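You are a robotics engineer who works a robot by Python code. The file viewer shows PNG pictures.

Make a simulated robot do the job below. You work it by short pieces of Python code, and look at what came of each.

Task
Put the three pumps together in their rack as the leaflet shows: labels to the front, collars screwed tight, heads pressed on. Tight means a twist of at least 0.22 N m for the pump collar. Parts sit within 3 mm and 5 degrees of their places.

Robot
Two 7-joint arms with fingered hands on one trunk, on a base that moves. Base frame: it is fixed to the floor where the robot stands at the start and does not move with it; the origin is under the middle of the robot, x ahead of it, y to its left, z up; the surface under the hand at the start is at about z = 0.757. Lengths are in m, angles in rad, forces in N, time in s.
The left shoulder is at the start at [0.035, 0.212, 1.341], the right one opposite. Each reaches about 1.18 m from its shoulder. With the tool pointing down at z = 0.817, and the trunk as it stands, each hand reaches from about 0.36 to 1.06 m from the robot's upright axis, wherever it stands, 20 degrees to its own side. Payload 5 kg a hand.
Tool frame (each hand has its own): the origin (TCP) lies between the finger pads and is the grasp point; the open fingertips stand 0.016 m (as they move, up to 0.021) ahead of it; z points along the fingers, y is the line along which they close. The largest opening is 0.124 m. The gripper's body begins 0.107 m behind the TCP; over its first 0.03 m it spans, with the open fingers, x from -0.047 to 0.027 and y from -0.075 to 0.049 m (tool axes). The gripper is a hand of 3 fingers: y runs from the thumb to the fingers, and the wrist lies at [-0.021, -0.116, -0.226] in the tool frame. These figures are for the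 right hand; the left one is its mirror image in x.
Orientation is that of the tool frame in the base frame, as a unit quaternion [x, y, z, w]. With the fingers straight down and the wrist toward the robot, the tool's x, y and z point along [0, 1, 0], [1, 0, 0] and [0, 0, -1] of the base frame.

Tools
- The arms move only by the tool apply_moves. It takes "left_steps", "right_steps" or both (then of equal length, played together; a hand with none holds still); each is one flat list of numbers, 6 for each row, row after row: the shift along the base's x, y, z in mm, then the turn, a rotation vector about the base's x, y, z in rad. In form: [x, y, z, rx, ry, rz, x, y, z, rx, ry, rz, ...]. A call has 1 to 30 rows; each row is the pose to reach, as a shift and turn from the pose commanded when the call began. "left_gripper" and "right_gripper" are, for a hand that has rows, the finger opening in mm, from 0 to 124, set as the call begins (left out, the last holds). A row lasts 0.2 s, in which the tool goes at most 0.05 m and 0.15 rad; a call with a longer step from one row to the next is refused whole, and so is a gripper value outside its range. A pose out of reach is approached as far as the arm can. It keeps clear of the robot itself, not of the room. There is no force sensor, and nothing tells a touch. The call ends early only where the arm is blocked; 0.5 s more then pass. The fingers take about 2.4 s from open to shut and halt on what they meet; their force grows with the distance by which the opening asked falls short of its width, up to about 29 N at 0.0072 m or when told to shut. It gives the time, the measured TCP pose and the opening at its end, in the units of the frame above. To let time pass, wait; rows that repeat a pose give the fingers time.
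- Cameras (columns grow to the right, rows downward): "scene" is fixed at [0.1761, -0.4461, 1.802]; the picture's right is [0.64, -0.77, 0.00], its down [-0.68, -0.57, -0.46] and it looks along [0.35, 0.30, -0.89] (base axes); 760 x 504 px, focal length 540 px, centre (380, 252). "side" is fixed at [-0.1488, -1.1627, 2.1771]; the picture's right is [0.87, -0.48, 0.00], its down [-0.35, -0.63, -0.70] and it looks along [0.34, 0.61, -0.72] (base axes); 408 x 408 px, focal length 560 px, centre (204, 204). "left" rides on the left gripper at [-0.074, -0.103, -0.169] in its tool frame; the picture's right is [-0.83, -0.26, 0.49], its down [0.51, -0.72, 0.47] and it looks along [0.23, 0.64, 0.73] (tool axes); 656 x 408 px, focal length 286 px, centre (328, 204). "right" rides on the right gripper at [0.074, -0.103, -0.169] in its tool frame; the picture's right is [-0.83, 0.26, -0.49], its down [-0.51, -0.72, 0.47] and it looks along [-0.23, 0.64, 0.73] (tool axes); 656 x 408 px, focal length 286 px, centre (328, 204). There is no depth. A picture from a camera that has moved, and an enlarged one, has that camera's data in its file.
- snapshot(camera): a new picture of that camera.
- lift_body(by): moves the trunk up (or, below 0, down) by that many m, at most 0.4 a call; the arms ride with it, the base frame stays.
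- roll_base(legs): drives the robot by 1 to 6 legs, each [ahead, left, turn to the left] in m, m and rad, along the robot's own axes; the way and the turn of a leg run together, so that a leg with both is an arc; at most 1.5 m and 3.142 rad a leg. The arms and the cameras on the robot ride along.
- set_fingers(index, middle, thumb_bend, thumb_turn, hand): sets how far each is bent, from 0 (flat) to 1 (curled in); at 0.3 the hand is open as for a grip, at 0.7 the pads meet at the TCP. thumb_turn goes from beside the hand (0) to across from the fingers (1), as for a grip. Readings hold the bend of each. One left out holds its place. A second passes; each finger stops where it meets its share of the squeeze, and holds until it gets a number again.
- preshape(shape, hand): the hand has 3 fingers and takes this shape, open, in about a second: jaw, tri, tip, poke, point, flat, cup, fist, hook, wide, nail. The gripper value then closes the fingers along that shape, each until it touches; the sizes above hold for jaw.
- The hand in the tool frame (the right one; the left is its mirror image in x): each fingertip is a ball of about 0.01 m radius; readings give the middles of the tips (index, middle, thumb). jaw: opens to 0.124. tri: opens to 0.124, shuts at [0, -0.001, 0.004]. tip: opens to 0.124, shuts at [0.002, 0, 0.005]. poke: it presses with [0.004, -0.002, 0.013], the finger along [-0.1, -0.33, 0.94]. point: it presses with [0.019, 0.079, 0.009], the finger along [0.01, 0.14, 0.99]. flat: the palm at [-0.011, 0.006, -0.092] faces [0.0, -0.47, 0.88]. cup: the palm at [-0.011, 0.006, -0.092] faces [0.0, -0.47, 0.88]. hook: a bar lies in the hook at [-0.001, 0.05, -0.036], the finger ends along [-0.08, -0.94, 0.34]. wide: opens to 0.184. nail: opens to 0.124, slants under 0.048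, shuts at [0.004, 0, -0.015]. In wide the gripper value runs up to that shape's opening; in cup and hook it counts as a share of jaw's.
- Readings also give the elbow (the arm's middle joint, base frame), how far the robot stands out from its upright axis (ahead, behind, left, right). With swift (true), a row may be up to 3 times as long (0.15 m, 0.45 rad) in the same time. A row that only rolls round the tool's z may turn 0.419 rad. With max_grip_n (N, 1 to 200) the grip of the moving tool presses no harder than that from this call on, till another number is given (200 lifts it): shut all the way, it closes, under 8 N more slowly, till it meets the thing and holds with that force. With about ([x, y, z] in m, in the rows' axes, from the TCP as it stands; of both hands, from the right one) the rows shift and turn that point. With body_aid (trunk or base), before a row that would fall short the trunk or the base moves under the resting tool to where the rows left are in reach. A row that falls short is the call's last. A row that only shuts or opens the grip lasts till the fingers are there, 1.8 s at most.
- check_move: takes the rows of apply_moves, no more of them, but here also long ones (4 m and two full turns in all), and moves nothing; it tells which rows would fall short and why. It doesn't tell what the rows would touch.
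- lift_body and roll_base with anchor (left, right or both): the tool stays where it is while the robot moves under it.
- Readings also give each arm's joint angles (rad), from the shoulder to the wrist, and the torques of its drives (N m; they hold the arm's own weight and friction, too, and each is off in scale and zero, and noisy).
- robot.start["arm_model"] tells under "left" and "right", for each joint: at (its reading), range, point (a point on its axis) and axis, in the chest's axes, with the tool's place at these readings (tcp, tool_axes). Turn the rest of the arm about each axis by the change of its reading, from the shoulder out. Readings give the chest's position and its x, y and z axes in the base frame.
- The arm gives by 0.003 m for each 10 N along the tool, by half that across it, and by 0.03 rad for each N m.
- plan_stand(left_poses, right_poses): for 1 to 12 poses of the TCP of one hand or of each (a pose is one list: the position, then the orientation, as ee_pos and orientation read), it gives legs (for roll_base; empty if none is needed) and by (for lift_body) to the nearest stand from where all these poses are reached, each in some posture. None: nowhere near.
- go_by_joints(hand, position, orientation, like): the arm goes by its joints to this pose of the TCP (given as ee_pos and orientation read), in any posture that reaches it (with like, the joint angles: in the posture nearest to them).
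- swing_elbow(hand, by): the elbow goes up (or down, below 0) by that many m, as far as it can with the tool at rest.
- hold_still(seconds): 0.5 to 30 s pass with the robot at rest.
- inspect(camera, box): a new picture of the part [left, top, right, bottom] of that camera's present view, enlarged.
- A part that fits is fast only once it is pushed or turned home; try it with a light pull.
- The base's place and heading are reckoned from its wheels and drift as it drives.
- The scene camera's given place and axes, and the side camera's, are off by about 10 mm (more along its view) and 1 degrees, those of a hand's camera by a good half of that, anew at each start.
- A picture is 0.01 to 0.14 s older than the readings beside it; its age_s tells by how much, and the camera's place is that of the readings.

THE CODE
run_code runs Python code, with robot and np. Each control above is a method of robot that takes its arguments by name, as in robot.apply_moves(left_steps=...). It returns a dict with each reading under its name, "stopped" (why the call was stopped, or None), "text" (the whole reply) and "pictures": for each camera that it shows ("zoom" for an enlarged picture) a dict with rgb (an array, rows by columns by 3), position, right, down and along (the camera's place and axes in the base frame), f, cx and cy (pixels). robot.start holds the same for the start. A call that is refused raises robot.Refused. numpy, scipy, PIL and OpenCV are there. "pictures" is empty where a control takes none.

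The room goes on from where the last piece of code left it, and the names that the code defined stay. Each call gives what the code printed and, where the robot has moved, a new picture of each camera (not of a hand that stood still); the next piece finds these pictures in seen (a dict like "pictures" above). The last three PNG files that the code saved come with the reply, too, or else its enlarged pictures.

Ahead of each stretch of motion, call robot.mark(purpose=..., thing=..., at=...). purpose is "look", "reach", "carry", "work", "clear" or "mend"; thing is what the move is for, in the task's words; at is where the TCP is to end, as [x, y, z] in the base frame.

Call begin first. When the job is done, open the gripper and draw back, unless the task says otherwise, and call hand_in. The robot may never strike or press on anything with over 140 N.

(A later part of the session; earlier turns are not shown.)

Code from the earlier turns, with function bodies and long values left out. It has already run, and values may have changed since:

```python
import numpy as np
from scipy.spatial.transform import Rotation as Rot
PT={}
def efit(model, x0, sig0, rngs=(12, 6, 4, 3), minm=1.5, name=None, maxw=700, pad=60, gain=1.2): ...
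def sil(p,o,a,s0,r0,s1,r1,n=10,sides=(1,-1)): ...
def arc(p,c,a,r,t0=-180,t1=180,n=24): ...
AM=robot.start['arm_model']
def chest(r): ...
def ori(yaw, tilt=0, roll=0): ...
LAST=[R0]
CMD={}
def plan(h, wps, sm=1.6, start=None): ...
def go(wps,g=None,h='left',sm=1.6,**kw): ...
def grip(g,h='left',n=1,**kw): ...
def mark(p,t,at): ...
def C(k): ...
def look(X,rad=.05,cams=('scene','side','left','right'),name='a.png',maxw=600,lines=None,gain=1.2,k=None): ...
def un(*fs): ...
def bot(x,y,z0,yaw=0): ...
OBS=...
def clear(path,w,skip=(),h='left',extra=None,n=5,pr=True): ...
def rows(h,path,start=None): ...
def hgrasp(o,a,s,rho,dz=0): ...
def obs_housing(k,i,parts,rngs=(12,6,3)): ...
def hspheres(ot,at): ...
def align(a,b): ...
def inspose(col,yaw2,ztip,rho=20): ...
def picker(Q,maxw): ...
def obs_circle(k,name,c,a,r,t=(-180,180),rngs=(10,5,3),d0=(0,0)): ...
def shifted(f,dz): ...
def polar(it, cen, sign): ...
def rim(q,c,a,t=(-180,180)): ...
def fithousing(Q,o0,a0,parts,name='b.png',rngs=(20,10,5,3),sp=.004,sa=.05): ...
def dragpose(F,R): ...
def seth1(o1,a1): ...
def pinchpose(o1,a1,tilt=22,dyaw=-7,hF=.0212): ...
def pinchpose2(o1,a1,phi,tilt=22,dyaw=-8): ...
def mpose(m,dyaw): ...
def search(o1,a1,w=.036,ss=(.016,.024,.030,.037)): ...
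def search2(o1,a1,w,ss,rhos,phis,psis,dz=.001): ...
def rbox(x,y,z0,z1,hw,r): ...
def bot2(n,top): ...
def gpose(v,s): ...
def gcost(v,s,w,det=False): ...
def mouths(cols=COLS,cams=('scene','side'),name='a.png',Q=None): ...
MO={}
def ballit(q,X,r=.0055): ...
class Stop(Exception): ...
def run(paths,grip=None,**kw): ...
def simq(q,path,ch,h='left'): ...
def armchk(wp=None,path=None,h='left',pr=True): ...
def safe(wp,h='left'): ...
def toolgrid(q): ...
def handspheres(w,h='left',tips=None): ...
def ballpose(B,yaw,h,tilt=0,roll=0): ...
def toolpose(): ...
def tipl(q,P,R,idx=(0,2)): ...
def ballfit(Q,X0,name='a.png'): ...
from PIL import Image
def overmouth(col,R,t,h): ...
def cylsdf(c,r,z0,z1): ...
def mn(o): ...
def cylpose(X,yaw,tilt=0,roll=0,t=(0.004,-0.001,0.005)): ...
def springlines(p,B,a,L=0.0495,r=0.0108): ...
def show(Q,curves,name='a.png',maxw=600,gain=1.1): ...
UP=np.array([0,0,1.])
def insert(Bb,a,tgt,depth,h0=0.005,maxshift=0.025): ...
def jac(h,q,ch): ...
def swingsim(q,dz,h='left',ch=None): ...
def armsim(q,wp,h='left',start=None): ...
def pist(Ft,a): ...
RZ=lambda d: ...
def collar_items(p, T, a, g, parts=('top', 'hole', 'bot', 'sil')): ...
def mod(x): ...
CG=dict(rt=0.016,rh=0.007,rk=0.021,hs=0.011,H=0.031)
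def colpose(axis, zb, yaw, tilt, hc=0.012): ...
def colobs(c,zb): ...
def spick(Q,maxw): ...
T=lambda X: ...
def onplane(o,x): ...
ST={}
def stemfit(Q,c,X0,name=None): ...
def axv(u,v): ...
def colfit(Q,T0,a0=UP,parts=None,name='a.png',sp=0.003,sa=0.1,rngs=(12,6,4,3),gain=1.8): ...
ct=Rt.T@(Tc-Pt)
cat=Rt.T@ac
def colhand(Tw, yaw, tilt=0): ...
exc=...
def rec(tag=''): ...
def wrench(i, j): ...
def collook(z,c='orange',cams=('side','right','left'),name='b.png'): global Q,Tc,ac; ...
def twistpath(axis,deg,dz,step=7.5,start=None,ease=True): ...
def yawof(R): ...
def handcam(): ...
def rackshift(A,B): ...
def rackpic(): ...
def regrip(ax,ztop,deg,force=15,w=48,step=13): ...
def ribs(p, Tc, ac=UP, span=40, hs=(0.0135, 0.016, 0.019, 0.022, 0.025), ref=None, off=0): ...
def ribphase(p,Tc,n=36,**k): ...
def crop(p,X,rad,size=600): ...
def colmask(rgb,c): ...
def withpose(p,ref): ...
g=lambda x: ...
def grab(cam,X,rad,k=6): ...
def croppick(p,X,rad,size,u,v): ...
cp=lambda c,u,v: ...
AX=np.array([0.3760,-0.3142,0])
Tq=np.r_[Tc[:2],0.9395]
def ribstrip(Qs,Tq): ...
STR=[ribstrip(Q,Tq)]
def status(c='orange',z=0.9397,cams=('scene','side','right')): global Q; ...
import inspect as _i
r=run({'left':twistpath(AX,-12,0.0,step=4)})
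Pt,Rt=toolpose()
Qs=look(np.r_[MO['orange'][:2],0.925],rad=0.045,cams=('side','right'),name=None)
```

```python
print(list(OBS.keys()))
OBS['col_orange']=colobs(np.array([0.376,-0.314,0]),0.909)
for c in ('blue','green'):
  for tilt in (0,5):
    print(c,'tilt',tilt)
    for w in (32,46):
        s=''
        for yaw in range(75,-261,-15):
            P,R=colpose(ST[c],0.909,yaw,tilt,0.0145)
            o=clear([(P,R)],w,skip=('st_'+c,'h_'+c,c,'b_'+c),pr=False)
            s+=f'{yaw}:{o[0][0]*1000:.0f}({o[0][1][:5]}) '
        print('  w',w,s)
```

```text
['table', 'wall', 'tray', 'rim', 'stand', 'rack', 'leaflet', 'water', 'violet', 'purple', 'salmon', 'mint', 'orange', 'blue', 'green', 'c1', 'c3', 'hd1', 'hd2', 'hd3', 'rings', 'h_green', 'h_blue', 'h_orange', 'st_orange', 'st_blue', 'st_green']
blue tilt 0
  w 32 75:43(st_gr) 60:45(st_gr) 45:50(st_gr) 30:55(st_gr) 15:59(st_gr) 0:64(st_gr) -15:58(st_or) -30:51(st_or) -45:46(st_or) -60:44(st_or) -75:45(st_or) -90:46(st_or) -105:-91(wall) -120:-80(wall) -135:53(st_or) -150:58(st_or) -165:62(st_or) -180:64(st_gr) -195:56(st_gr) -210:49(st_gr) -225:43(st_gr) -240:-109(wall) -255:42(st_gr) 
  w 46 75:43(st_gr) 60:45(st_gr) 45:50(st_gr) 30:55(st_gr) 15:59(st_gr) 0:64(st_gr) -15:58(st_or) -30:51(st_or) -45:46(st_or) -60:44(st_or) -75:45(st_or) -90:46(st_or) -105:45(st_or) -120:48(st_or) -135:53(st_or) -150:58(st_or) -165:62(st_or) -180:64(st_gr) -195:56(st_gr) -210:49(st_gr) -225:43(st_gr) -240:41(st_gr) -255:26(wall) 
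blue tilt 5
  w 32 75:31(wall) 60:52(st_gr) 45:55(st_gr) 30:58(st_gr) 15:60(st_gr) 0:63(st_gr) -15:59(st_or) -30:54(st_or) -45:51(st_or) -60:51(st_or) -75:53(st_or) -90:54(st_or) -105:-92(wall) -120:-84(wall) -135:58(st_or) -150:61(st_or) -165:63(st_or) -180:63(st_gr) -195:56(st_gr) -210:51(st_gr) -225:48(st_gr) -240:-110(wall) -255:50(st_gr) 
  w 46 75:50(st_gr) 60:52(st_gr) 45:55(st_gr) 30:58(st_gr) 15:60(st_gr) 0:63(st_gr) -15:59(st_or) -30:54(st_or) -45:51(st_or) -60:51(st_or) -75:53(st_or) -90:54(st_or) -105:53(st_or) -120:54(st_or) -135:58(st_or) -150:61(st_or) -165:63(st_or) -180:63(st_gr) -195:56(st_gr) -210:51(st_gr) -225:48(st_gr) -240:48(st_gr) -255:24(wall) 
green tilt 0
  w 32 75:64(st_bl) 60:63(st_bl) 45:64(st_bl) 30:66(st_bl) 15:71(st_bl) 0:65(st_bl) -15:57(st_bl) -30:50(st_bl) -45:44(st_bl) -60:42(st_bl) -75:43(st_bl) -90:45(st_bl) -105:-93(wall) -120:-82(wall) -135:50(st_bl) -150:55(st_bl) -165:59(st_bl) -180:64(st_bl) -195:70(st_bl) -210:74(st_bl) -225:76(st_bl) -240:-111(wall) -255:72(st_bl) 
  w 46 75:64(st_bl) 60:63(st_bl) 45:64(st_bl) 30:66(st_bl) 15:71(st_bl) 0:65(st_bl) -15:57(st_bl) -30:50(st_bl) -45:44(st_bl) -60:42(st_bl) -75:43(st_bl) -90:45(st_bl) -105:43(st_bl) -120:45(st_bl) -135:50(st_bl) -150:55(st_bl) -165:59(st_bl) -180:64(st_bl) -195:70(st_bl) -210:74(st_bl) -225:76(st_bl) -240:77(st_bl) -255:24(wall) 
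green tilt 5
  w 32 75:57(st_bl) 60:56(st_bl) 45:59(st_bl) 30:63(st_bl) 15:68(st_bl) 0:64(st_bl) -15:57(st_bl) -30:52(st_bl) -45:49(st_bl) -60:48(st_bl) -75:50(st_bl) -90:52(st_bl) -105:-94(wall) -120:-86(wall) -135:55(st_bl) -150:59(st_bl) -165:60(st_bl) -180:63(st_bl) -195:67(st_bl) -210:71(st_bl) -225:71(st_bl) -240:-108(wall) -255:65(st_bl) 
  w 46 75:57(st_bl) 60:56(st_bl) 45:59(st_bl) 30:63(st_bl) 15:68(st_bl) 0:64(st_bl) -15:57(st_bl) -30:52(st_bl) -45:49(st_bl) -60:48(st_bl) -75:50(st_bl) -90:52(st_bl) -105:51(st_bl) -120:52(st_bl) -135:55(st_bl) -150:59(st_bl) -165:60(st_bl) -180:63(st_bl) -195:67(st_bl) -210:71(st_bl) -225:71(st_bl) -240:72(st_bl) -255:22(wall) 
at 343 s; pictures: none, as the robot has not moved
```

```python
for c in ('blue','green'):
  for tilt in (0,5):
    print(c,'tilt',tilt)
    for w in (0.032,0.046):
        s=''
        for yaw in range(75,-261,-15):
            P,R=colpose(ST[c],0.909,yaw,tilt,0.0145)
            o=clear([(P,R)],w,skip=('st_'+c,'h_'+c,c,'b_'+c),pr=False)
            s+=f'{yaw}:{o[0][0]*1000:.0f}({o[0][1][:5]}) '
        print('  w',w,s)
print('pick')
for k in ('c3','c1'):
    for tilt in (0,5):
        s=''
        for yaw in range(90,-136,-15):
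            P,R=colpose(PT[k],0.7644,yaw,tilt,0.0145)
            o=clear([(P,R)],0.054,skip=(k,'tray','table'),pr=False)
            s+=f'{yaw}:{o[0][0]*1000:.0f}({o[0][1][:5]}) '
        print(k,tilt,s)
```

```text
blue tilt 0
  w 0.032 75:-5(st_gr) 60:3(green) 45:13(green) 30:25(green) 15:30(green) 0:35(green) -15:33(col_o) -30:25(col_o) -45:17(col_o) -60:12(col_o) -75:11(col_o) -90:5(st_or) -105:-0(st_or) -120:6(col_o) -135:14(col_o) -150:24(col_o) -165:33(orang) -180:37(green) -195:32(green) -210:26(green) -225:17(green) -240:11(green) -255:9(green) 
  w 0.046 75:-9(st_gr) 60:1(green) 45:12(green) 30:24(green) 15:30(green) 0:37(green) -15:34(orang) -30:24(col_o) -45:15(col_o) -60:8(col_o) -75:6(col_o) -90:1(st_or) -105:-4(st_or) -120:4(col_o) -135:13(col_o) -150:24(col_o) -165:32(orang) -180:39(green) -195:32(green) -210:26(green) -225:16(green) -240:7(green) -255:4(green) 
blue tilt 5
  w 0.032 75:-1(st_gr) 60:6(green) 45:14(green) 30:25(green) 15:32(green) 0:37(green) -15:33(col_o) -30:25(col_o) -45:18(col_o) -60:14(col_o) -75:12(green) -90:5(st_gr) -105:4(st_or) -120:9(col_o) -135:16(col_o) -150:24(col_o) -165:33(col_o) -180:39(green) -195:33(green) -210:26(green) -225:18(green) -240:13(green) -255:11(green) 
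  w 0.046 75:-5(st_gr) 60:2(green) 45:13(green) 30:25(green) 15:32(green) 0:39(green) -15:35(col_o) -30:25(col_o) -45:16(col_o) -60:10(col_o) -75:7(green) -90:2(green) -105:0(st_or) -120:6(orang) -135:14(col_o) -150:24(col_o) -165:34(col_o) -180:41(green) -195:34(green) -210:27(green) -225:17(green) -240:9(green) -255:6(green) 
green tilt 0
  w 0.032 75:11(blue) 60:16(blue) 45:24(blue) 30:33(blue) 15:39(blue) 0:38(blue) -15:32(blue) -30:27(blue) -45:18(blue) -60:11(blue) -75:9(blue) -90:3(st_bl) -105:-4(st_bl) -120:3(blue) -135:12(blue) -150:24(blue) -165:30(blue) -180:35(blue) -195:42(blue) -210:38(blue) -225:32(blue) -240:22(blue) -255:15(blue) 
  w 0.046 75:7(blue) 60:13(blue) 45:22(blue) 30:32(blue) 15:38(blue) 0:40(blue) -15:32(blue) -30:26(blue) -45:17(blue) -60:8(blue) -75:4(blue) -90:0(st_bl) -105:-8(st_bl) -120:0(blue) -135:11(blue) -150:24(blue) -165:29(blue) -180:36(blue) -195:43(blue) -210:37(blue) -225:30(blue) -240:20(blue) -255:11(blue) 
green tilt 5
  w 0.032 75:7(st_bl) 60:13(blue) 45:22(blue) 30:32(blue) 15:37(blue) 0:39(blue) -15:34(blue) -30:27(blue) -45:19(blue) -60:13(blue) -75:11(blue) -90:6(st_bl) -105:-0(st_bl) -120:5(blue) -135:13(blue) -150:24(blue) -165:32(blue) -180:37(blue) -195:42(blue) -210:37(blue) -225:30(blue) -240:20(blue) -255:12(blue) 
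  w 0.046 75:3(blue) 60:10(blue) 45:20(blue) 30:30(blue) 15:36(blue) 0:41(blue) -15:34(blue) -30:28(blue) -45:17(blue) -60:9(blue) -75:6(blue) -90:3(st_bl) -105:-4(st_bl) -120:2(blue) -135:12(blue) -150:24(blue) -165:32(blue) -180:38(blue) -195:42(blue) -210:35(blue) -225:29(blue) -240:18(blue) -255:8(blue) 
pick
c3 0 90:2(rim) 75:-2(green) 60:1(green) 45:3(stand) 30:-6(stand) 15:-15(stand) 0:-15(stand) -15:-14(stand) -30:-13(stand) -45:-15(stand) -60:-8(stand) -75:-1(rim) -90:-0(rim) -105:-1(rim) -120:-1(rim) -135:1(rim) 
c3 5 90:-1(rim) 75:-19(green) 60:-4(green) 45:2(stand) 30:-8(stand) 15:-14(stand) 0:-15(stand) -15:-15(stand) -30:-15(stand) -45:-15(stand) -60:-8(stand) -75:2(rim) -90:3(rim) -105:2(rim) -120:2(rim) -135:4(rim) 
c1 0 90:-20(hd3) 75:-9(hd3) 60:1(hd3) 45:6(rings) 30:4(rings) 15:9(rings) 0:16(hd3) -15:7(hd3) -30:-3(hd3) -45:-13(hd3) -60:-19(hd3) -75:-18(hd3) -90:-11(hd3) -105:-0(hd3) -120:9(hd3) -135:9(rings) 
c1 5 90:-20(hd3) 75:-9(hd3) 60:1(hd3) 45:9(rings) 30:6(rings) 15:10(rings) 0:16(hd3) -15:7(hd3) -30:-2(hd3) -45:-13(hd3) -60:-22(hd3) -75:-21(hd3) -90:-11(hd3) -105:-0(hd3) -120:9(hd3) -135:7(rings)
at 343 s; pictures: none, as the robot has not moved
```

```python
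for tilt in (-5,0,5):
  for w in (0.046,0.05):
    s=''
    for yaw in range(36,66,4):
        P,R=colpose(PT['c3'],0.7644,yaw,tilt,0.0145)
        o=clear([(P+[0,0,dz],R) for dz in np.arange(0,0.2,0.01)],w,skip=('c3','tray','table'),pr=False)
        s+=f'{yaw}:{o[0][0]*1000:.0f}({o[0][1][:5]},{o[0][2][0]},s{o[0][2][1]}) '
    print(tilt,w,s)
print(handspheres(0.046).round(3)[[0,4,8,12,13,17,21,25,26,30,34,38,42]]); print(handspheres(0.046).round(3)[43:])
Q=look([0.34,0.0,0.79],0.08,('scene','side','left'),maxw=630)
```

```text
-5 0.046 36:-1(stand,0,s11) 40:3(stand,0,s11) 44:6(stand,0,s11) 48:10(stand,0,s11) 52:10(rim,0,s26) 56:9(rim,0,s26) 60:9(rim,0,s26) 64:8(rim,0,s26) 
-5 0.05 36:-0(stand,0,s11) 40:3(stand,0,s11) 44:6(stand,0,s11) 48:10(stand,0,s11) 52:9(rim,0,s26) 56:8(rim,0,s26) 60:7(rim,0,s26) 64:7(rim,0,s26) 
0 0.046 36:-3(stand,0,s11) 40:-0(stand,0,s11) 44:2(stand,0,s11) 48:5(stand,0,s11) 52:8(stand,0,s11) 56:6(green,0,s57) 60:1(green,0,s57) 64:-3(green,0,s57) 
0 0.05 36:-3(stand,0,s11) 40:-0(stand,0,s11) 44:3(stand,0,s11) 48:5(stand,0,s11) 52:7(rim,0,s26) 56:6(rim,0,s26) 60:1(green,0,s57) 64:-3(green,0,s57) 
5 0.046 36:-4(stand,0,s10) 40:-2(stand,0,s10) 44:1(stand,0,s10) 48:4(stand,0,s10) 52:6(stand,0,s11) 56:5(green,0,s57) 60:-4(green,0,s57) 64:-11(green,0,s57) 
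5 0.05 36:-4(stand,0,s10) 40:-2(stand,0,s10) 44:1(stand,0,s10) 48:4(stand,0,s10) 52:5(rim,0,s26) 56:4(rim,0,s26) 60:-4(green,0,s57) 64:-11(green,0,s57) 
[[-0.008  0.033  0.005  0.01 ]
 [-0.009  0.042 -0.013  0.011]
 [-0.01   0.048 -0.044  0.013]
 [-0.017  0.037 -0.099  0.013]
 [ 0.016  0.033  0.005  0.01 ]
 [ 0.016  0.05  -0.011  0.011]
 [ 0.016  0.062 -0.043  0.013]
 [ 0.012  0.043 -0.103  0.014]
 [ 0.    -0.033  0.003  0.01 ]
 [ 0.    -0.045 -0.023  0.013]
 [-0.001 -0.05  -0.064  0.014]
 [-0.008 -0.041 -0.095  0.02 ]
 [-0.015 -0.032 -0.125  0.018]]
[[-0.014  0.025 -0.11   0.018]
 [-0.014  0.    -0.125  0.018]
 [-0.014 -0.025 -0.143  0.018]
 [-0.014 -0.05  -0.162  0.018]
 [ 0.002  0.025 -0.11   0.018]
 [ 0.002  0.    -0.125  0.018]
 [ 0.002 -0.025 -0.143  0.018]
 [ 0.002 -0.05  -0.162  0.018]
 [ 0.02   0.025 -0.11   0.018]
 [ 0.02   0.    -0.125  0.018]
 [ 0.02  -0.025 -0.143  0.018]
 [ 0.02  -0.05  -0.162  0.018]
 [ 0.018 -0.075 -0.19   0.05 ]
 [ 0.021 -0.116 -0.226  0.062]
 [-0.074 -0.103 -0.169  0.026]
 [-0.055 -0.1   -0.185  0.015]]
at 343 s; pictures: a.png
```

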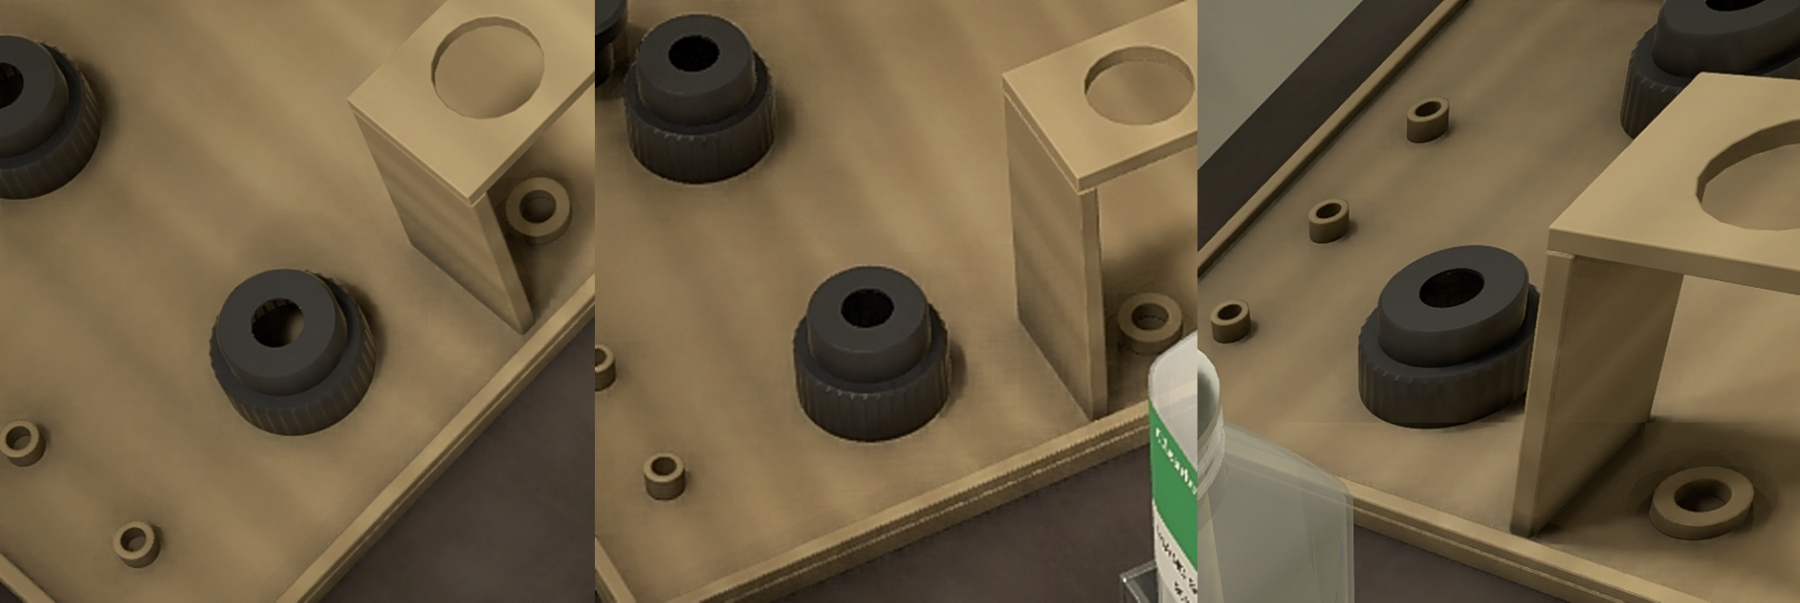

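```python
ch=chest(LAST[0]); q=np.array(LAST[0]['left_joint angles'])
print(yawof(CMD['left'][1]),CMD['left'][0])
Pg,Rg=colpose(PT['c3'],0.7644,51,0,0.0145)
P0=CMD['left'][0]
wp=[(np.r_[P0[:2],1.01],None,0.025),([0.37,-0.28,1.03],ori(-110),0.04,0.145),([0.36,-0.2,1.03],ori(-20),0.04,0.145),([0.335,-0.02,1.0],ori(45),0.04,0.145),(Pg+[0,0,0.13],Rg),(Pg+[0,0,0.045],Rg,0.03)]
o=armsim(q,wp)
for x in o[::4]: print(x[0].round(2),x[2][3].round(2))
clear(plan('left',wp),0.05,skip=('tray','table'))
armchk(wp)
```

```text
160.00687116471485 [ 0.3763 -0.3111  0.9271]
  ok True elbow ymax 0.357 zmin 1.173 end [0.24 0.35 1.17] q [ 1.43  0.66 -1.86  2.17  0.61 -1.87  2.51]
[ 1.6   0.   -1.65  1.31  1.9  -1.79 -2.14] [0.34 0.05 1.23]
[ 1.67  0.04 -1.57  1.38  2.   -1.8  -1.98] [0.35 0.07 1.26]
[ 1.64  0.2  -1.52  1.51  2.02 -1.51 -1.51] [0.34 0.14 1.25]
[ 1.65  0.36 -1.53  1.71  1.92 -1.18 -0.98] [0.33 0.22 1.26]
[ 1.71  0.5  -1.61  1.94  1.59 -0.89 -0.27] [0.31 0.28 1.29]
[ 1.73  0.58 -1.66  2.14  1.06 -0.94  0.61] [0.29 0.31 1.29]
[ 1.67  0.57 -1.62  2.26  0.76 -1.33  1.27] [0.29 0.31 1.27]
[ 1.61  0.59 -1.61  2.35  0.69 -1.73  1.76] [0.28 0.32 1.25]
[ 1.59  0.66 -1.63  2.37  0.79 -2.01  2.24] [0.26 0.35 1.24]
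[ 1.49  0.68 -1.79  2.26  0.71 -1.95  2.49] [0.25 0.36 1.2 ]
clear: col_orange 4mm(row0,s26), orange 7mm(row0,s26), h_orange 11mm(row0,s26), stand 14mm(row37,s0), st_orange 18mm(row0,s26)
arm: ok True elbow ymax 0.357 end [0.24 0.35 1.17] forearm [('st_green', 100), ('green', 112)] q [ 1.43  0.66 -1.86  2.17  0.61 -1.87  2.51]
at 343 s; pictures: none, as the robot has not moved
```

```python
print([ (j['range']) for j in AM['left']['joints']] if 'joints' in AM['left'] else AM['left'])
mark('clear','orange pump collar',np.r_[P0[:2],1.01])
grip(48)
path=plan('left',wp)
run({'left':path[:3]})
mark('reach','pump collar for the blue bottle',Pg)
run({'left':path[3:22]})
rest=path[22:]
if not armchk(path=rest): raise Stop('elbow')
c=robot.check_move(left_steps=rows('left',rest)); print(c['text'][:300])
if 'every row' not in c['text']: raise Stop('reach')
run({'left':rest},{'left':50})
Q=look(np.r_[PT['c3'][:2],0.80],0.06,('scene','side','left'),maxw=630)
```

```text
{'at': [0.87232, 0.5524, -0.40963, 2.00957, 0.48887, -1.7106, 0.56496], 'range': [[-1.15192, 2.96706], [-0.40143, 2.56563], [-2.56563, 2.56563], [0.03491, 2.51327], [-2.86234, 2.86234], [-2.00713, 2.00713], [-3.00197, 3.00197]], 'point': [[0.02, 0.1279, 0.0], [0.02, 0.2117, 0.0], [0.1135, 0.287, -0.0786], [0.3588, 0.4506, -0.2415], [0.4482, 0.3876, -0.1451], [0.5689, 0.2285, 0.0792], [0.6124, 0.2285, 0.0455]], 'axis': [[0.0, -1.0, 0.0], [0.6431, 0.0, 0.7658], [-0.6519, -0.5247, 0.5474], [0.1125, -0.7808, -0.6145], [-0.4019, 0.5298, -0.7468], [-0.3274, -0.8448, -0.4231], [-0.7908, -0.0001, 0.6121]], 'slides': [False, False, False, False, False, False, False], 'tcp': [0.74, 0.2072, -0.1079], 'tool_axes': [[-0.0003, 1.0, -0.0003], [0.9647, 0.0004, 0.2632], [0.2632, -0.0002, -0.9647]]}
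left t=344.2 stopped None pos [ 0.3761 -0.3123  0.9273] err mm [-0.2 -1.2  0.2] rot err [-0.0029  0.0009  0.0035] w 0.0484 q [ 1.59  0.   -1.65  1.3   1.89 -1.78 -2.15]
   elbow [0.338, 0.0467, 1.222] out [0.719, 0.26, 0.278, 0.7]
left t=345.3 stopped None pos [ 0.3771 -0.3106  0.9818] err mm [0.8 0.5 0.7] rot err [-0.0029  0.0009  0.0035] w 0.0492 q [ 1.64  0.01 -1.61  1.34  1.94 -1.83 -2.1 ]
   elbow [0.3468, 0.0506, 1.2483] out [0.72, 0.26, 0.28, 0.7]
left t=349.6 stopped None pos [ 0.3663 -0.2307  1.0292] err mm [ 2.5 -0.6 -0.8] rot err [ 0.0031 -0.0032  0.0002] w 0.0492 q [ 1.77  0.58 -1.7   2.17  0.96 -0.98  0.83]
   elbow [0.2961, 0.3139, 1.3068] out [0.638, 0.26, 0.522, 0.7]
arm: ok True elbow ymax 0.356 end [0.24 0.35 1.17] forearm [('st_green', 100), ('green', 112)] q [ 1.43  0.65 -1.86  2.17  0.62 -1.87  2.51]
every row is in reach
left fingertips at the last pose, as now bent (base frame): [[0.363, 0.018, 0.823], [0.344, 0.032, 0.824], [0.314, -0.031, 0.824]]
left t=353.6 stopped None pos [ 0.3351 -0.0032  0.828 ] err mm [1.3 0.1 0.1] rot err [-0.0031  0.0032 -0.0008] w 0.0502 q [ 1.59  0.6  -2.04  2.16  0.72 -1.77  2.63]
   elbow [0.2732, 0.329, 1.2289] out [0.638, 0.26, 0.546, 0.7]
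at 354 s; pictures: scene, left, side, a.png
```

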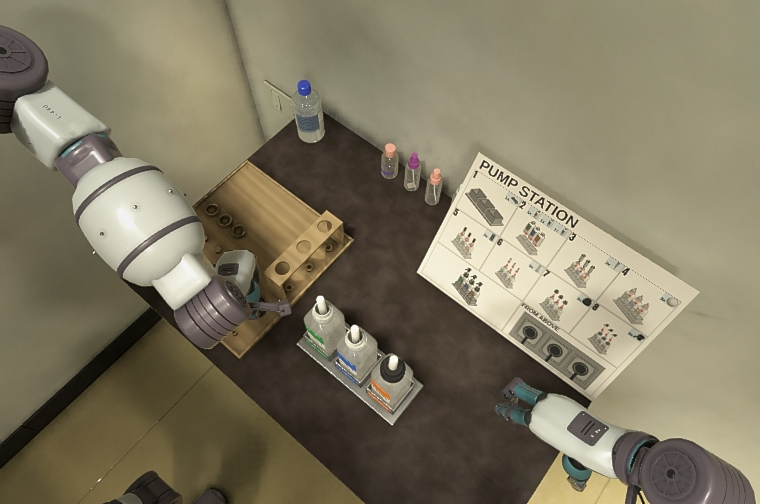

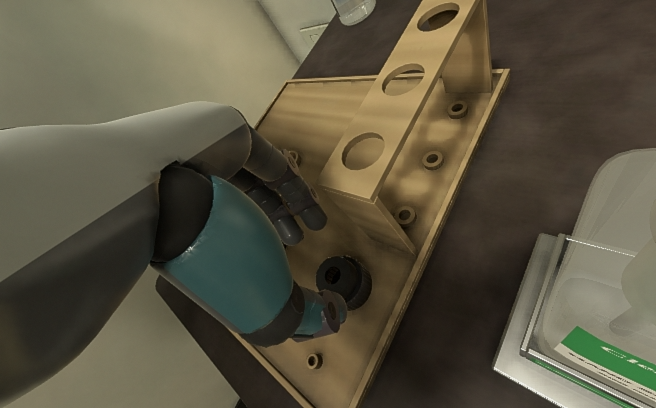

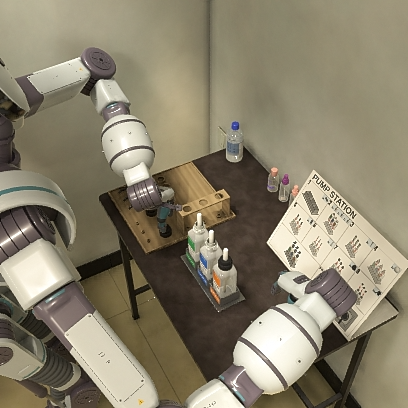

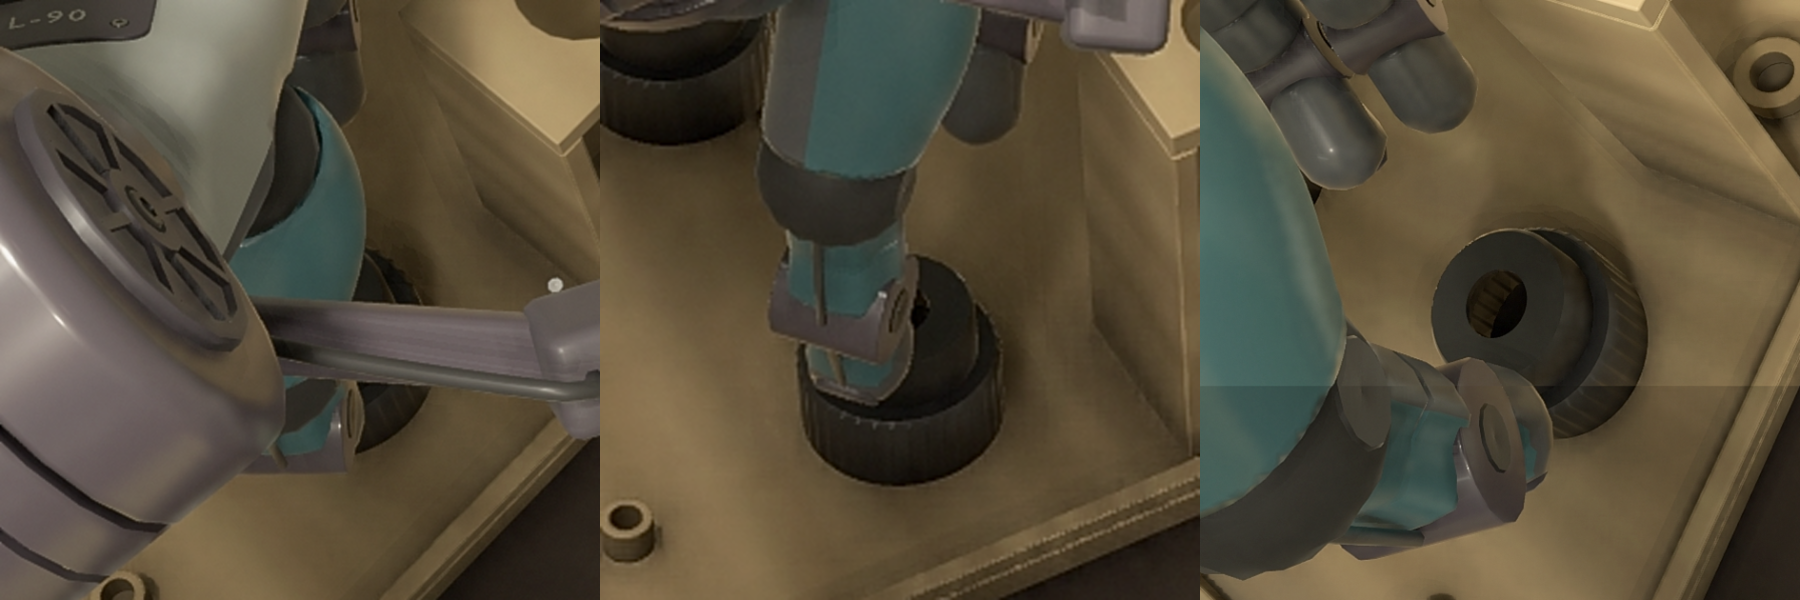

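```python
Tc,ac=colfit({k:Q[k] for k in ('side','left')},np.r_[PT['c3'][:2],0.7954],parts={'left':('top','hole','bot','sh'),'side':('bot','sil')},sa=0.005,rngs=(10,6,3))
print(Tc,ac,PT['c3'])
print(clear(plan('left',[(Pg,Rg,0.015)]),0.05,skip=('c3',))[:0])
```

```text
fit: n=134/152 med=1.06px inl=0.60
[ 0.3304 -0.0013  0.7972] [ 0.0005 -0.0661  0.9978] [ 0.3308 -0.0022  0.7954]
clear: tray 4mm(row4,s0), rim 7mm(row4,s26), stand 8mm(row4,s11), table 12mm(row4,s0), green 15mm(row4,s57)
[]
at 354 s; pictures: a.png
```

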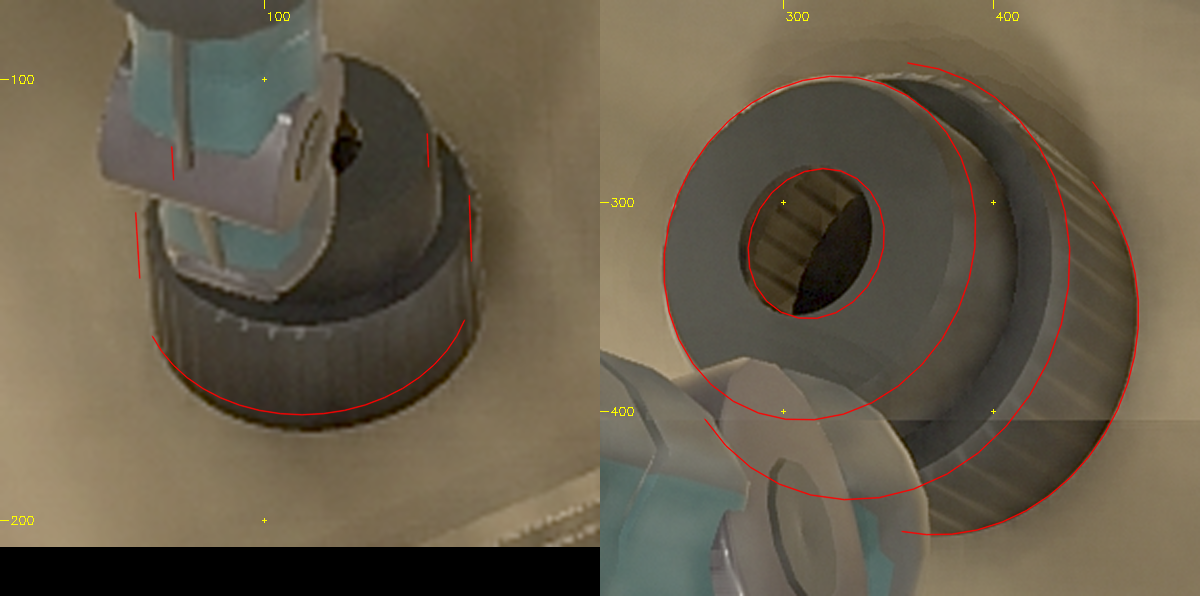

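```python
go([(Pg+[-0.0008,0.0003,0],Rg,0.015)])
r=grip(0,max_grip_n=15)
print(r['left_fingertips'])
if not 0.028<r['left_gripper_width']<0.037: raise Stop('odd width')
OBS.pop('c3')
Ph,Rh=colhand(ST['blue']+[0,0,0.039],50)
mark('carry','pump collar for the blue bottle',Ph)
wp=[(Pg+[0,0,0.03],None,0.012),(Pg+[-0.003,0,0.12],None,0.035),([0.335,-0.03,1.03],None),([0.365,-0.19,1.035],Rh),(Ph,Rh,0.025)]
clear(plan('left',wp),0.032,extra=exc,skip=('tray','table','rim'))
print(exc)
safe(wp)
```

```text
left t=354.9 stopped None pos [ 0.335  -0.0026  0.7836] err mm [2.  0.4 0.7] rot err [-0.0031  0.0032 -0.0008] w 0.0502 q [ 1.52  0.59 -2.06  2.09  0.65 -1.73  2.63]
   elbow [0.2688, 0.3206, 1.1991] out [0.638, 0.26, 0.539, 0.7]
left t=356.2 stopped None pos [ 0.3348 -0.0024  0.7835] err mm [1.8 0.6 0.6] rot err [-0.0038  0.0013 -0.0008] w 0.0354 q [ 1.52  0.59 -2.06  2.09  0.65 -1.73  2.63]
   elbow [0.2688, 0.3206, 1.1991] out [0.637, 0.26, 0.539, 0.7]
[[-0.009, 0.0276, 0.0046], [0.0159, 0.027, 0.005], [-0.0003, -0.027, 0.0028]]
clear: st_blue 7mm(row16,s60), stand 9mm(row0,s11), green 17mm(row0,s57), h_green 21mm(row0,s57), st_green 26mm(row2,s57)
[[ 0.015  -0.001   0.008   0.01  ]
 [ 0.0115  0.0075  0.008   0.01  ]
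 [ 0.003   0.011   0.008   0.01  ]
 [-0.0055  0.0075  0.008   0.01  ]
 [-0.009  -0.001   0.008   0.01  ]
 [-0.0055 -0.0095  0.008   0.01  ]
 [ 0.003  -0.013   0.008   0.01  ]
 [ 0.0115 -0.0095  0.008   0.01  ]]
arm: ok True elbow ymax 0.340 end [0.35 0.13 1.3 ] forearm [('st_green', 87), ('green', 89)] q [ 1.76  0.17 -1.74  1.95  1.13 -1.98  2.63]
at 356 s; pictures: scene, left, side
```

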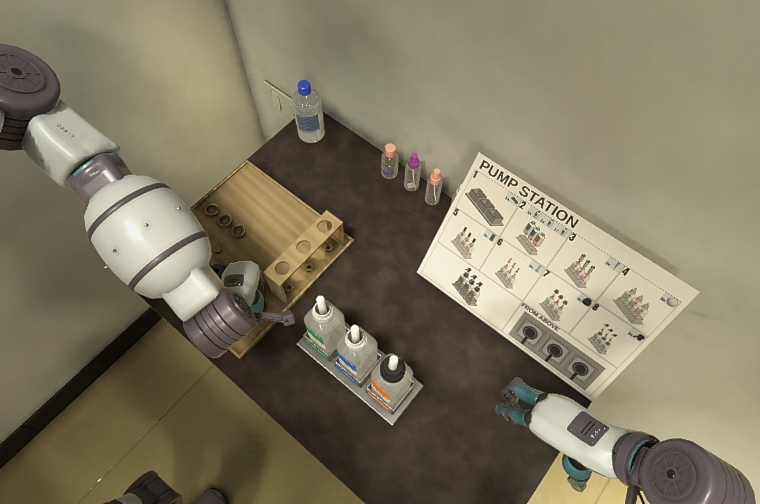

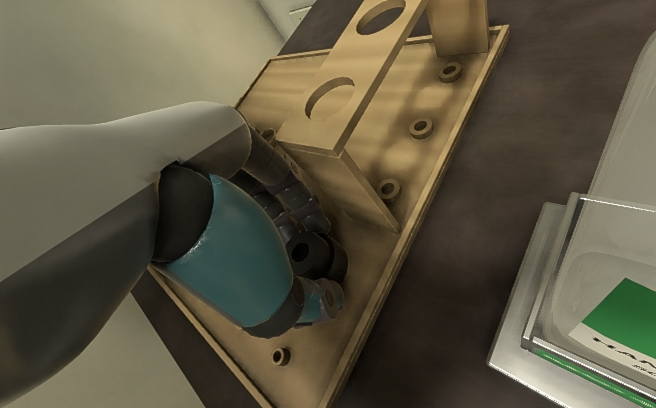

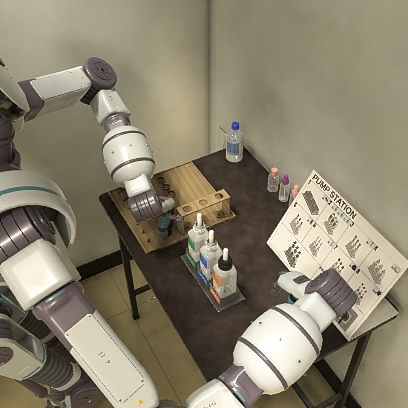

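```python
Q=look(np.r_[PT['c3'][:2],0.785],0.045,('side','left'),maxw=800,gain=1.6)
print(LAST[0]['left_bend'])
```

```text
[0.58, 0.59, 0.59, 1.0]
at 356 s; pictures: a.png
```

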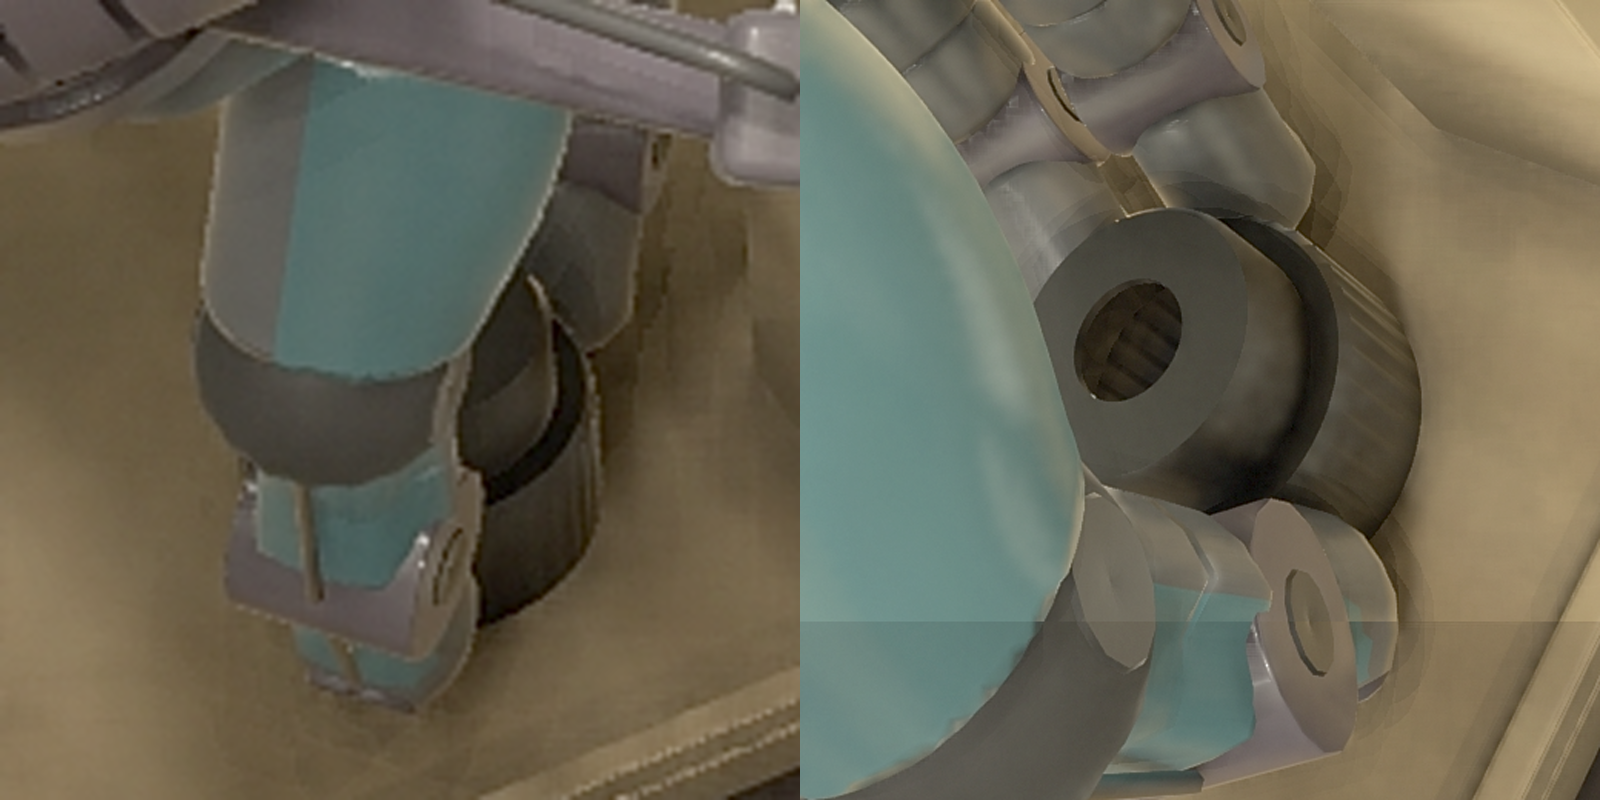

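```python
Ph,Rh=colhand(ST['blue']+[0,0,0.041],45)
wp=[(Pg+[0,0,0.03],None,0.012),(Pg+[-0.003,0,0.12],None,0.035),([0.335,-0.03,1.03],None),([0.365,-0.19,1.035],Rh),(Ph,Rh,0.025)]
safe(wp)
r=go(wp); print(r['left_fingertips'])
Q=look(ST['blue']+[0,0,0.01],0.05,('scene','side','left','right'),maxw=470,gain=1.5)
```

```text
arm: ok True elbow ymax 0.340 end [0.35 0.13 1.3 ] forearm [('st_green', 87), ('green', 89)] q [ 1.76  0.18 -1.74  1.97  1.09 -1.95  2.55]
left t=360.1 stopped None pos [ 0.3795 -0.2374  1.0048] err mm [ 1.5 -0.4 -0.7] rot err [0.0028 0.0031 0.0032] w 0.0345 q [ 1.95  0.13 -1.92  1.97  1.24 -1.76  2.64]
   elbow [0.3547, 0.112, 1.3854] out [0.638, 0.26, 0.326, 0.7]
[[-0.0086, 0.0266, 0.0038], [0.0146, 0.0262, 0.0047], [-0.0003, -0.027, 0.0028]]
at 360 s; pictures: scene, left, side, a.png
```

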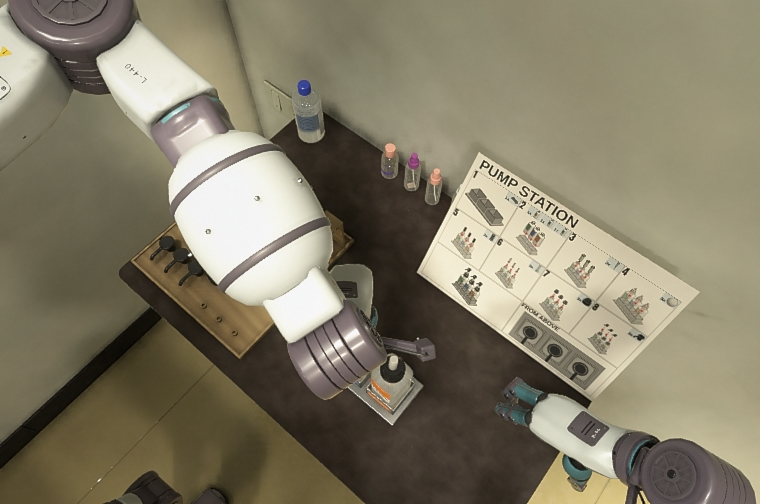

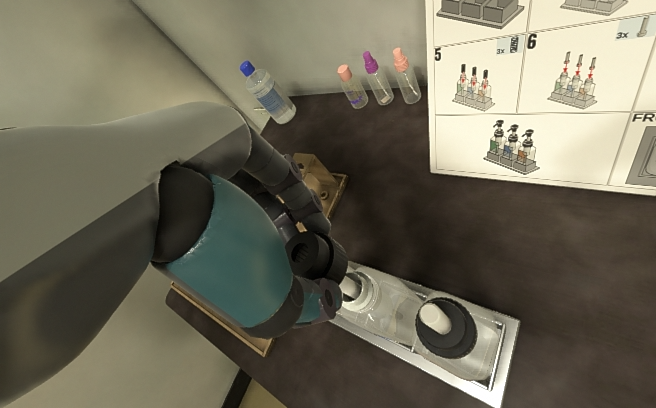

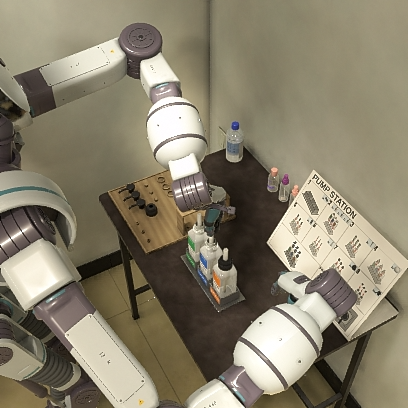

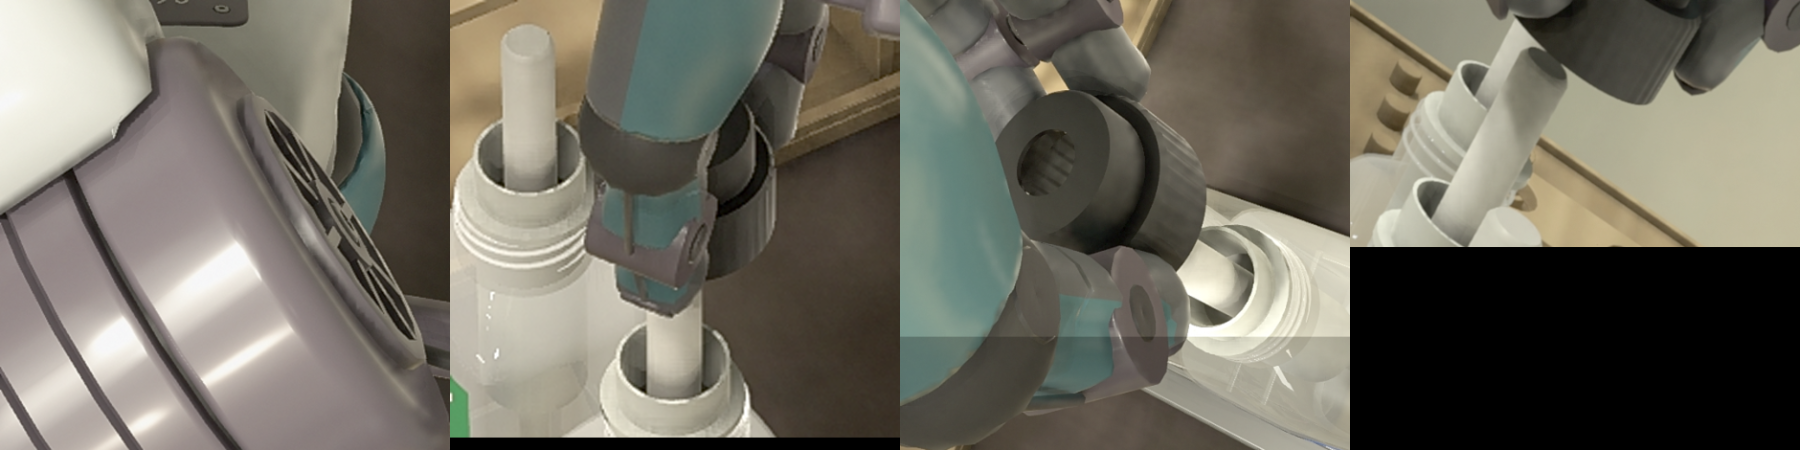

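```python
Pt,Rt=toolpose()
Q=look(ST['blue']+[0,0,0.02],0.05,('side','left','right'),name=None)
T0=Pt+Rt@ct
Tc,ac=colfit(Q,T0,parts={'left':('top','hole','bot','sh'),'side':('bot','sh'),'right':('bot',)},rngs=(14,8,5,3))
print(Tc,ac,'in tool',Rt.T@(Tc-Pt),Rt.T@ac,'prev',ct,cat)
Qs=look(ST['blue']-[0,0,0.02],0.04,('side','right'),name=None)
print(stemfit(Qs,'blue',ST['blue'],name='b.png'),ST['blue'])
```

```text
fit: n=139/168 med=0.91px inl=0.65
[ 0.3782 -0.2296  1.0158] [0.039  0.0699 0.9968] in tool [ 0.0052  0.0043 -0.0106] [ 0.0141  0.0516 -0.9986] prev [ 0.0031 -0.0016 -0.0138] [-0.0104 -0.0254 -0.9996]
 fit: n=50/60 med=0.44px inl=0.84
[ 0.3749 -0.2359  0.9789  0.0065] [ 0.3749 -0.2356  0.9783]
at 360 s; pictures: a.png, b.png
```

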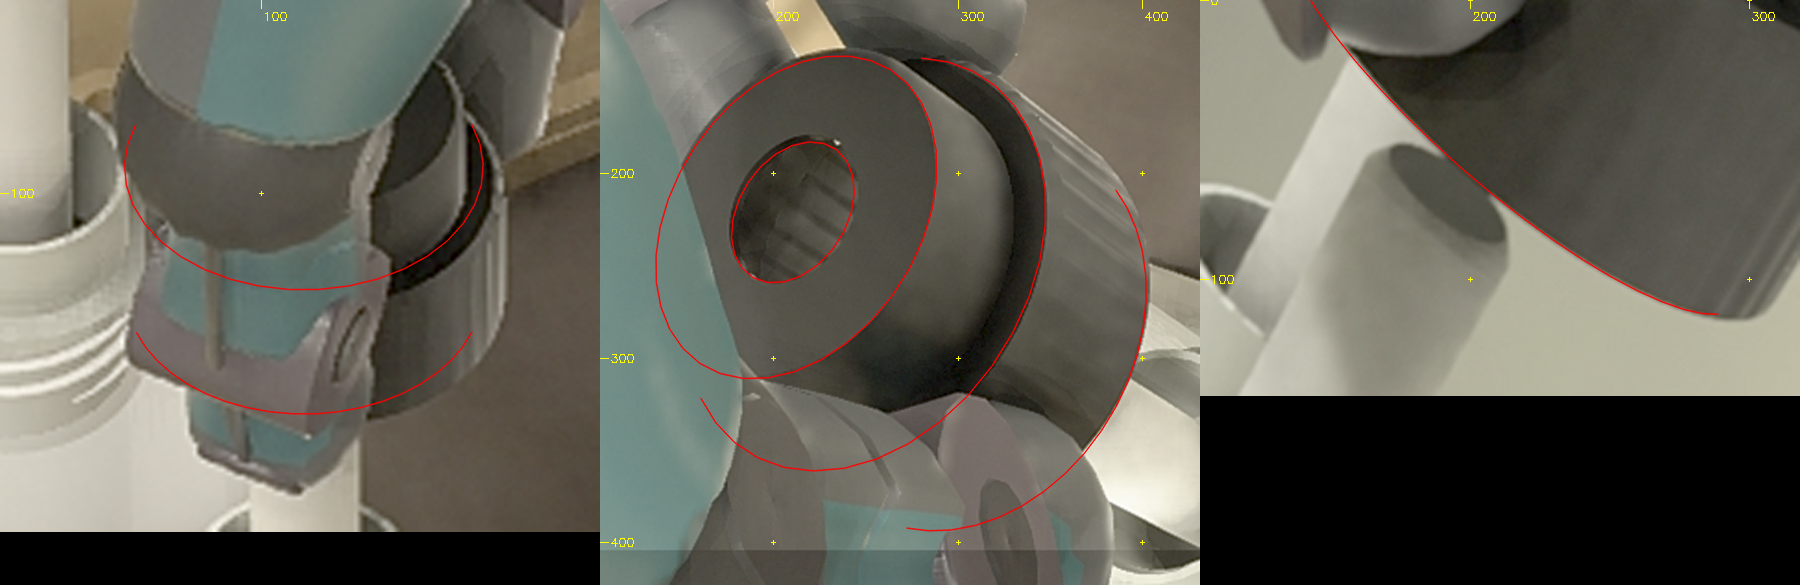

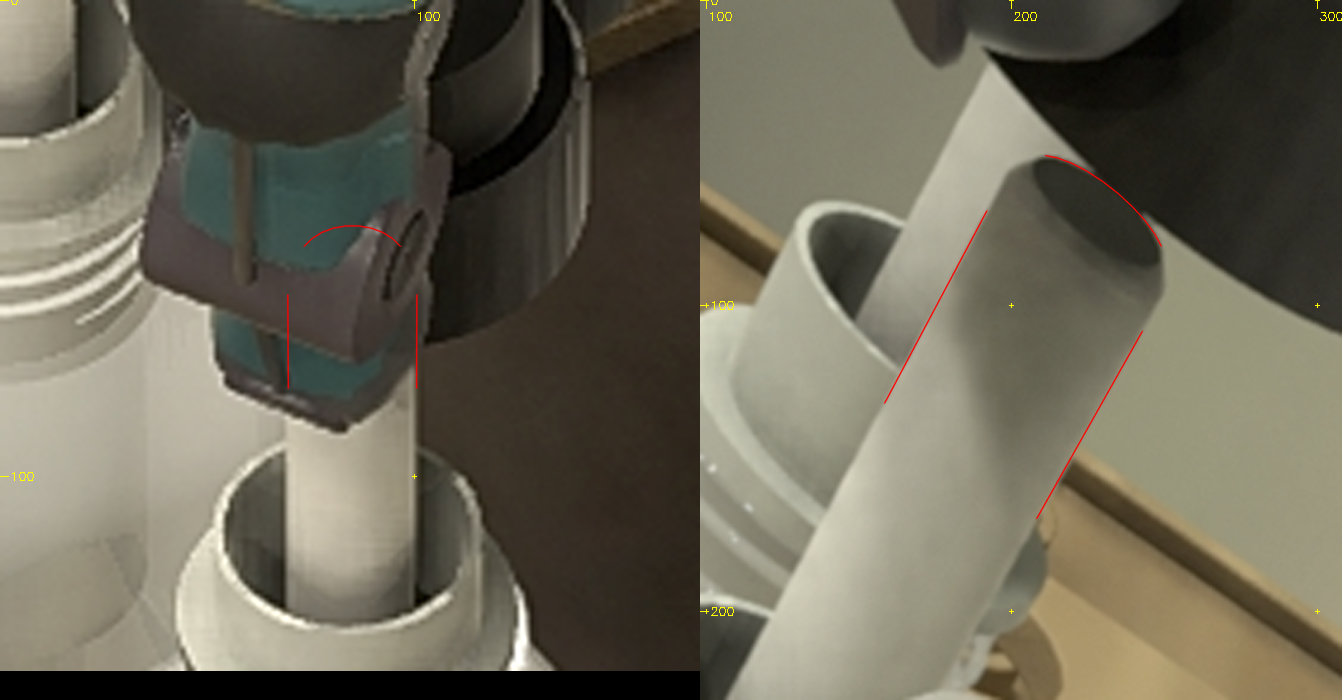

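```python
def shiftcam(p,d):
    q=dict(p); q['position']=np.array(p['position'])+d; return q
def colfit2(Q,T0,a0,spec,name='a.png',rngs=(10,6,4,3),sp=0.003,sa=0.1,sl=0.0008):
    # spec: cam -> list of (part,a0,a1) or ('silk'/'silt',side)
    g=CG
    def mod(x):
        T=x[:3]; a=axv(x[3],x[4]); it=[]
        for c,L in spec.items():
            p=Q[c]; d=x[5:8] if c=='left' else np.zeros(3)
            for s in L:
                if s[0]=='top': it+=arc(p,T+d,a,g['rt'],s[1],s[2],24)
                if s[0]=='hole': it+=arc(p,T+d,a,g['rh'],s[1],s[2],20)
                if s[0]=='sh': it+=arc(p,T+d-a*g['hs'],a,g['rk'],s[1],s[2],16)
                if s[0]=='bot': it+=arc(p,T+d-a*g['H'],a,g['rk'],s[1],s[2],16)
                if s[0]=='silk': it+=[sil(p,T+d,-a,g['hs']+0.002,g['rk'],g['H']-0.002,g['rk'],10)[s[1]]]
                if s[0]=='silt': it+=[sil(p,T+d,-a,0.001,g['rt'],g['hs']-0.002,g['rt'],6)[s[1]]]
        return it
    x=efit(mod,np.r_[T0,a0[0]/a0[2],a0[1]/a0[2],0,0,0],np.array([sp]*3+[sa]*2+[sl]*3),rngs=rngs,minm=0.8,name=name,maxw=600,gain=1.8,pad=50)
    print('left cam offset',x[5:8])
    return x[:3],axv(x[3],x[4]),x[5:8]
spec={'left':[('top',-100,170),('hole',-180,180),('sh',-30,100),('bot',-40,50)],'side':[('bot',25,80),('sh',30,100),('silk',0),('silt',0)],'right':[('bot',-50,85)]}
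Tc,ac,dl=colfit2(Q,Tc+[0.001,-0.002,0],UP,spec,rngs=(14,8,5,3))
print(Tc,ac,'in tool',Rt.T@(Tc+dl-Pt),Rt.T@ac)
```

```text
 fit: n=133/140 med=0.47px inl=0.86
left cam offset [-0.0002  0.0025  0.0002]
[ 0.3784 -0.2331  1.017 ] [0.0149 0.065  0.9978] in tool [ 0.0045  0.0035 -0.0121] [ 0.0277  0.0311 -0.9991]
at 360 s; pictures: a.png
```

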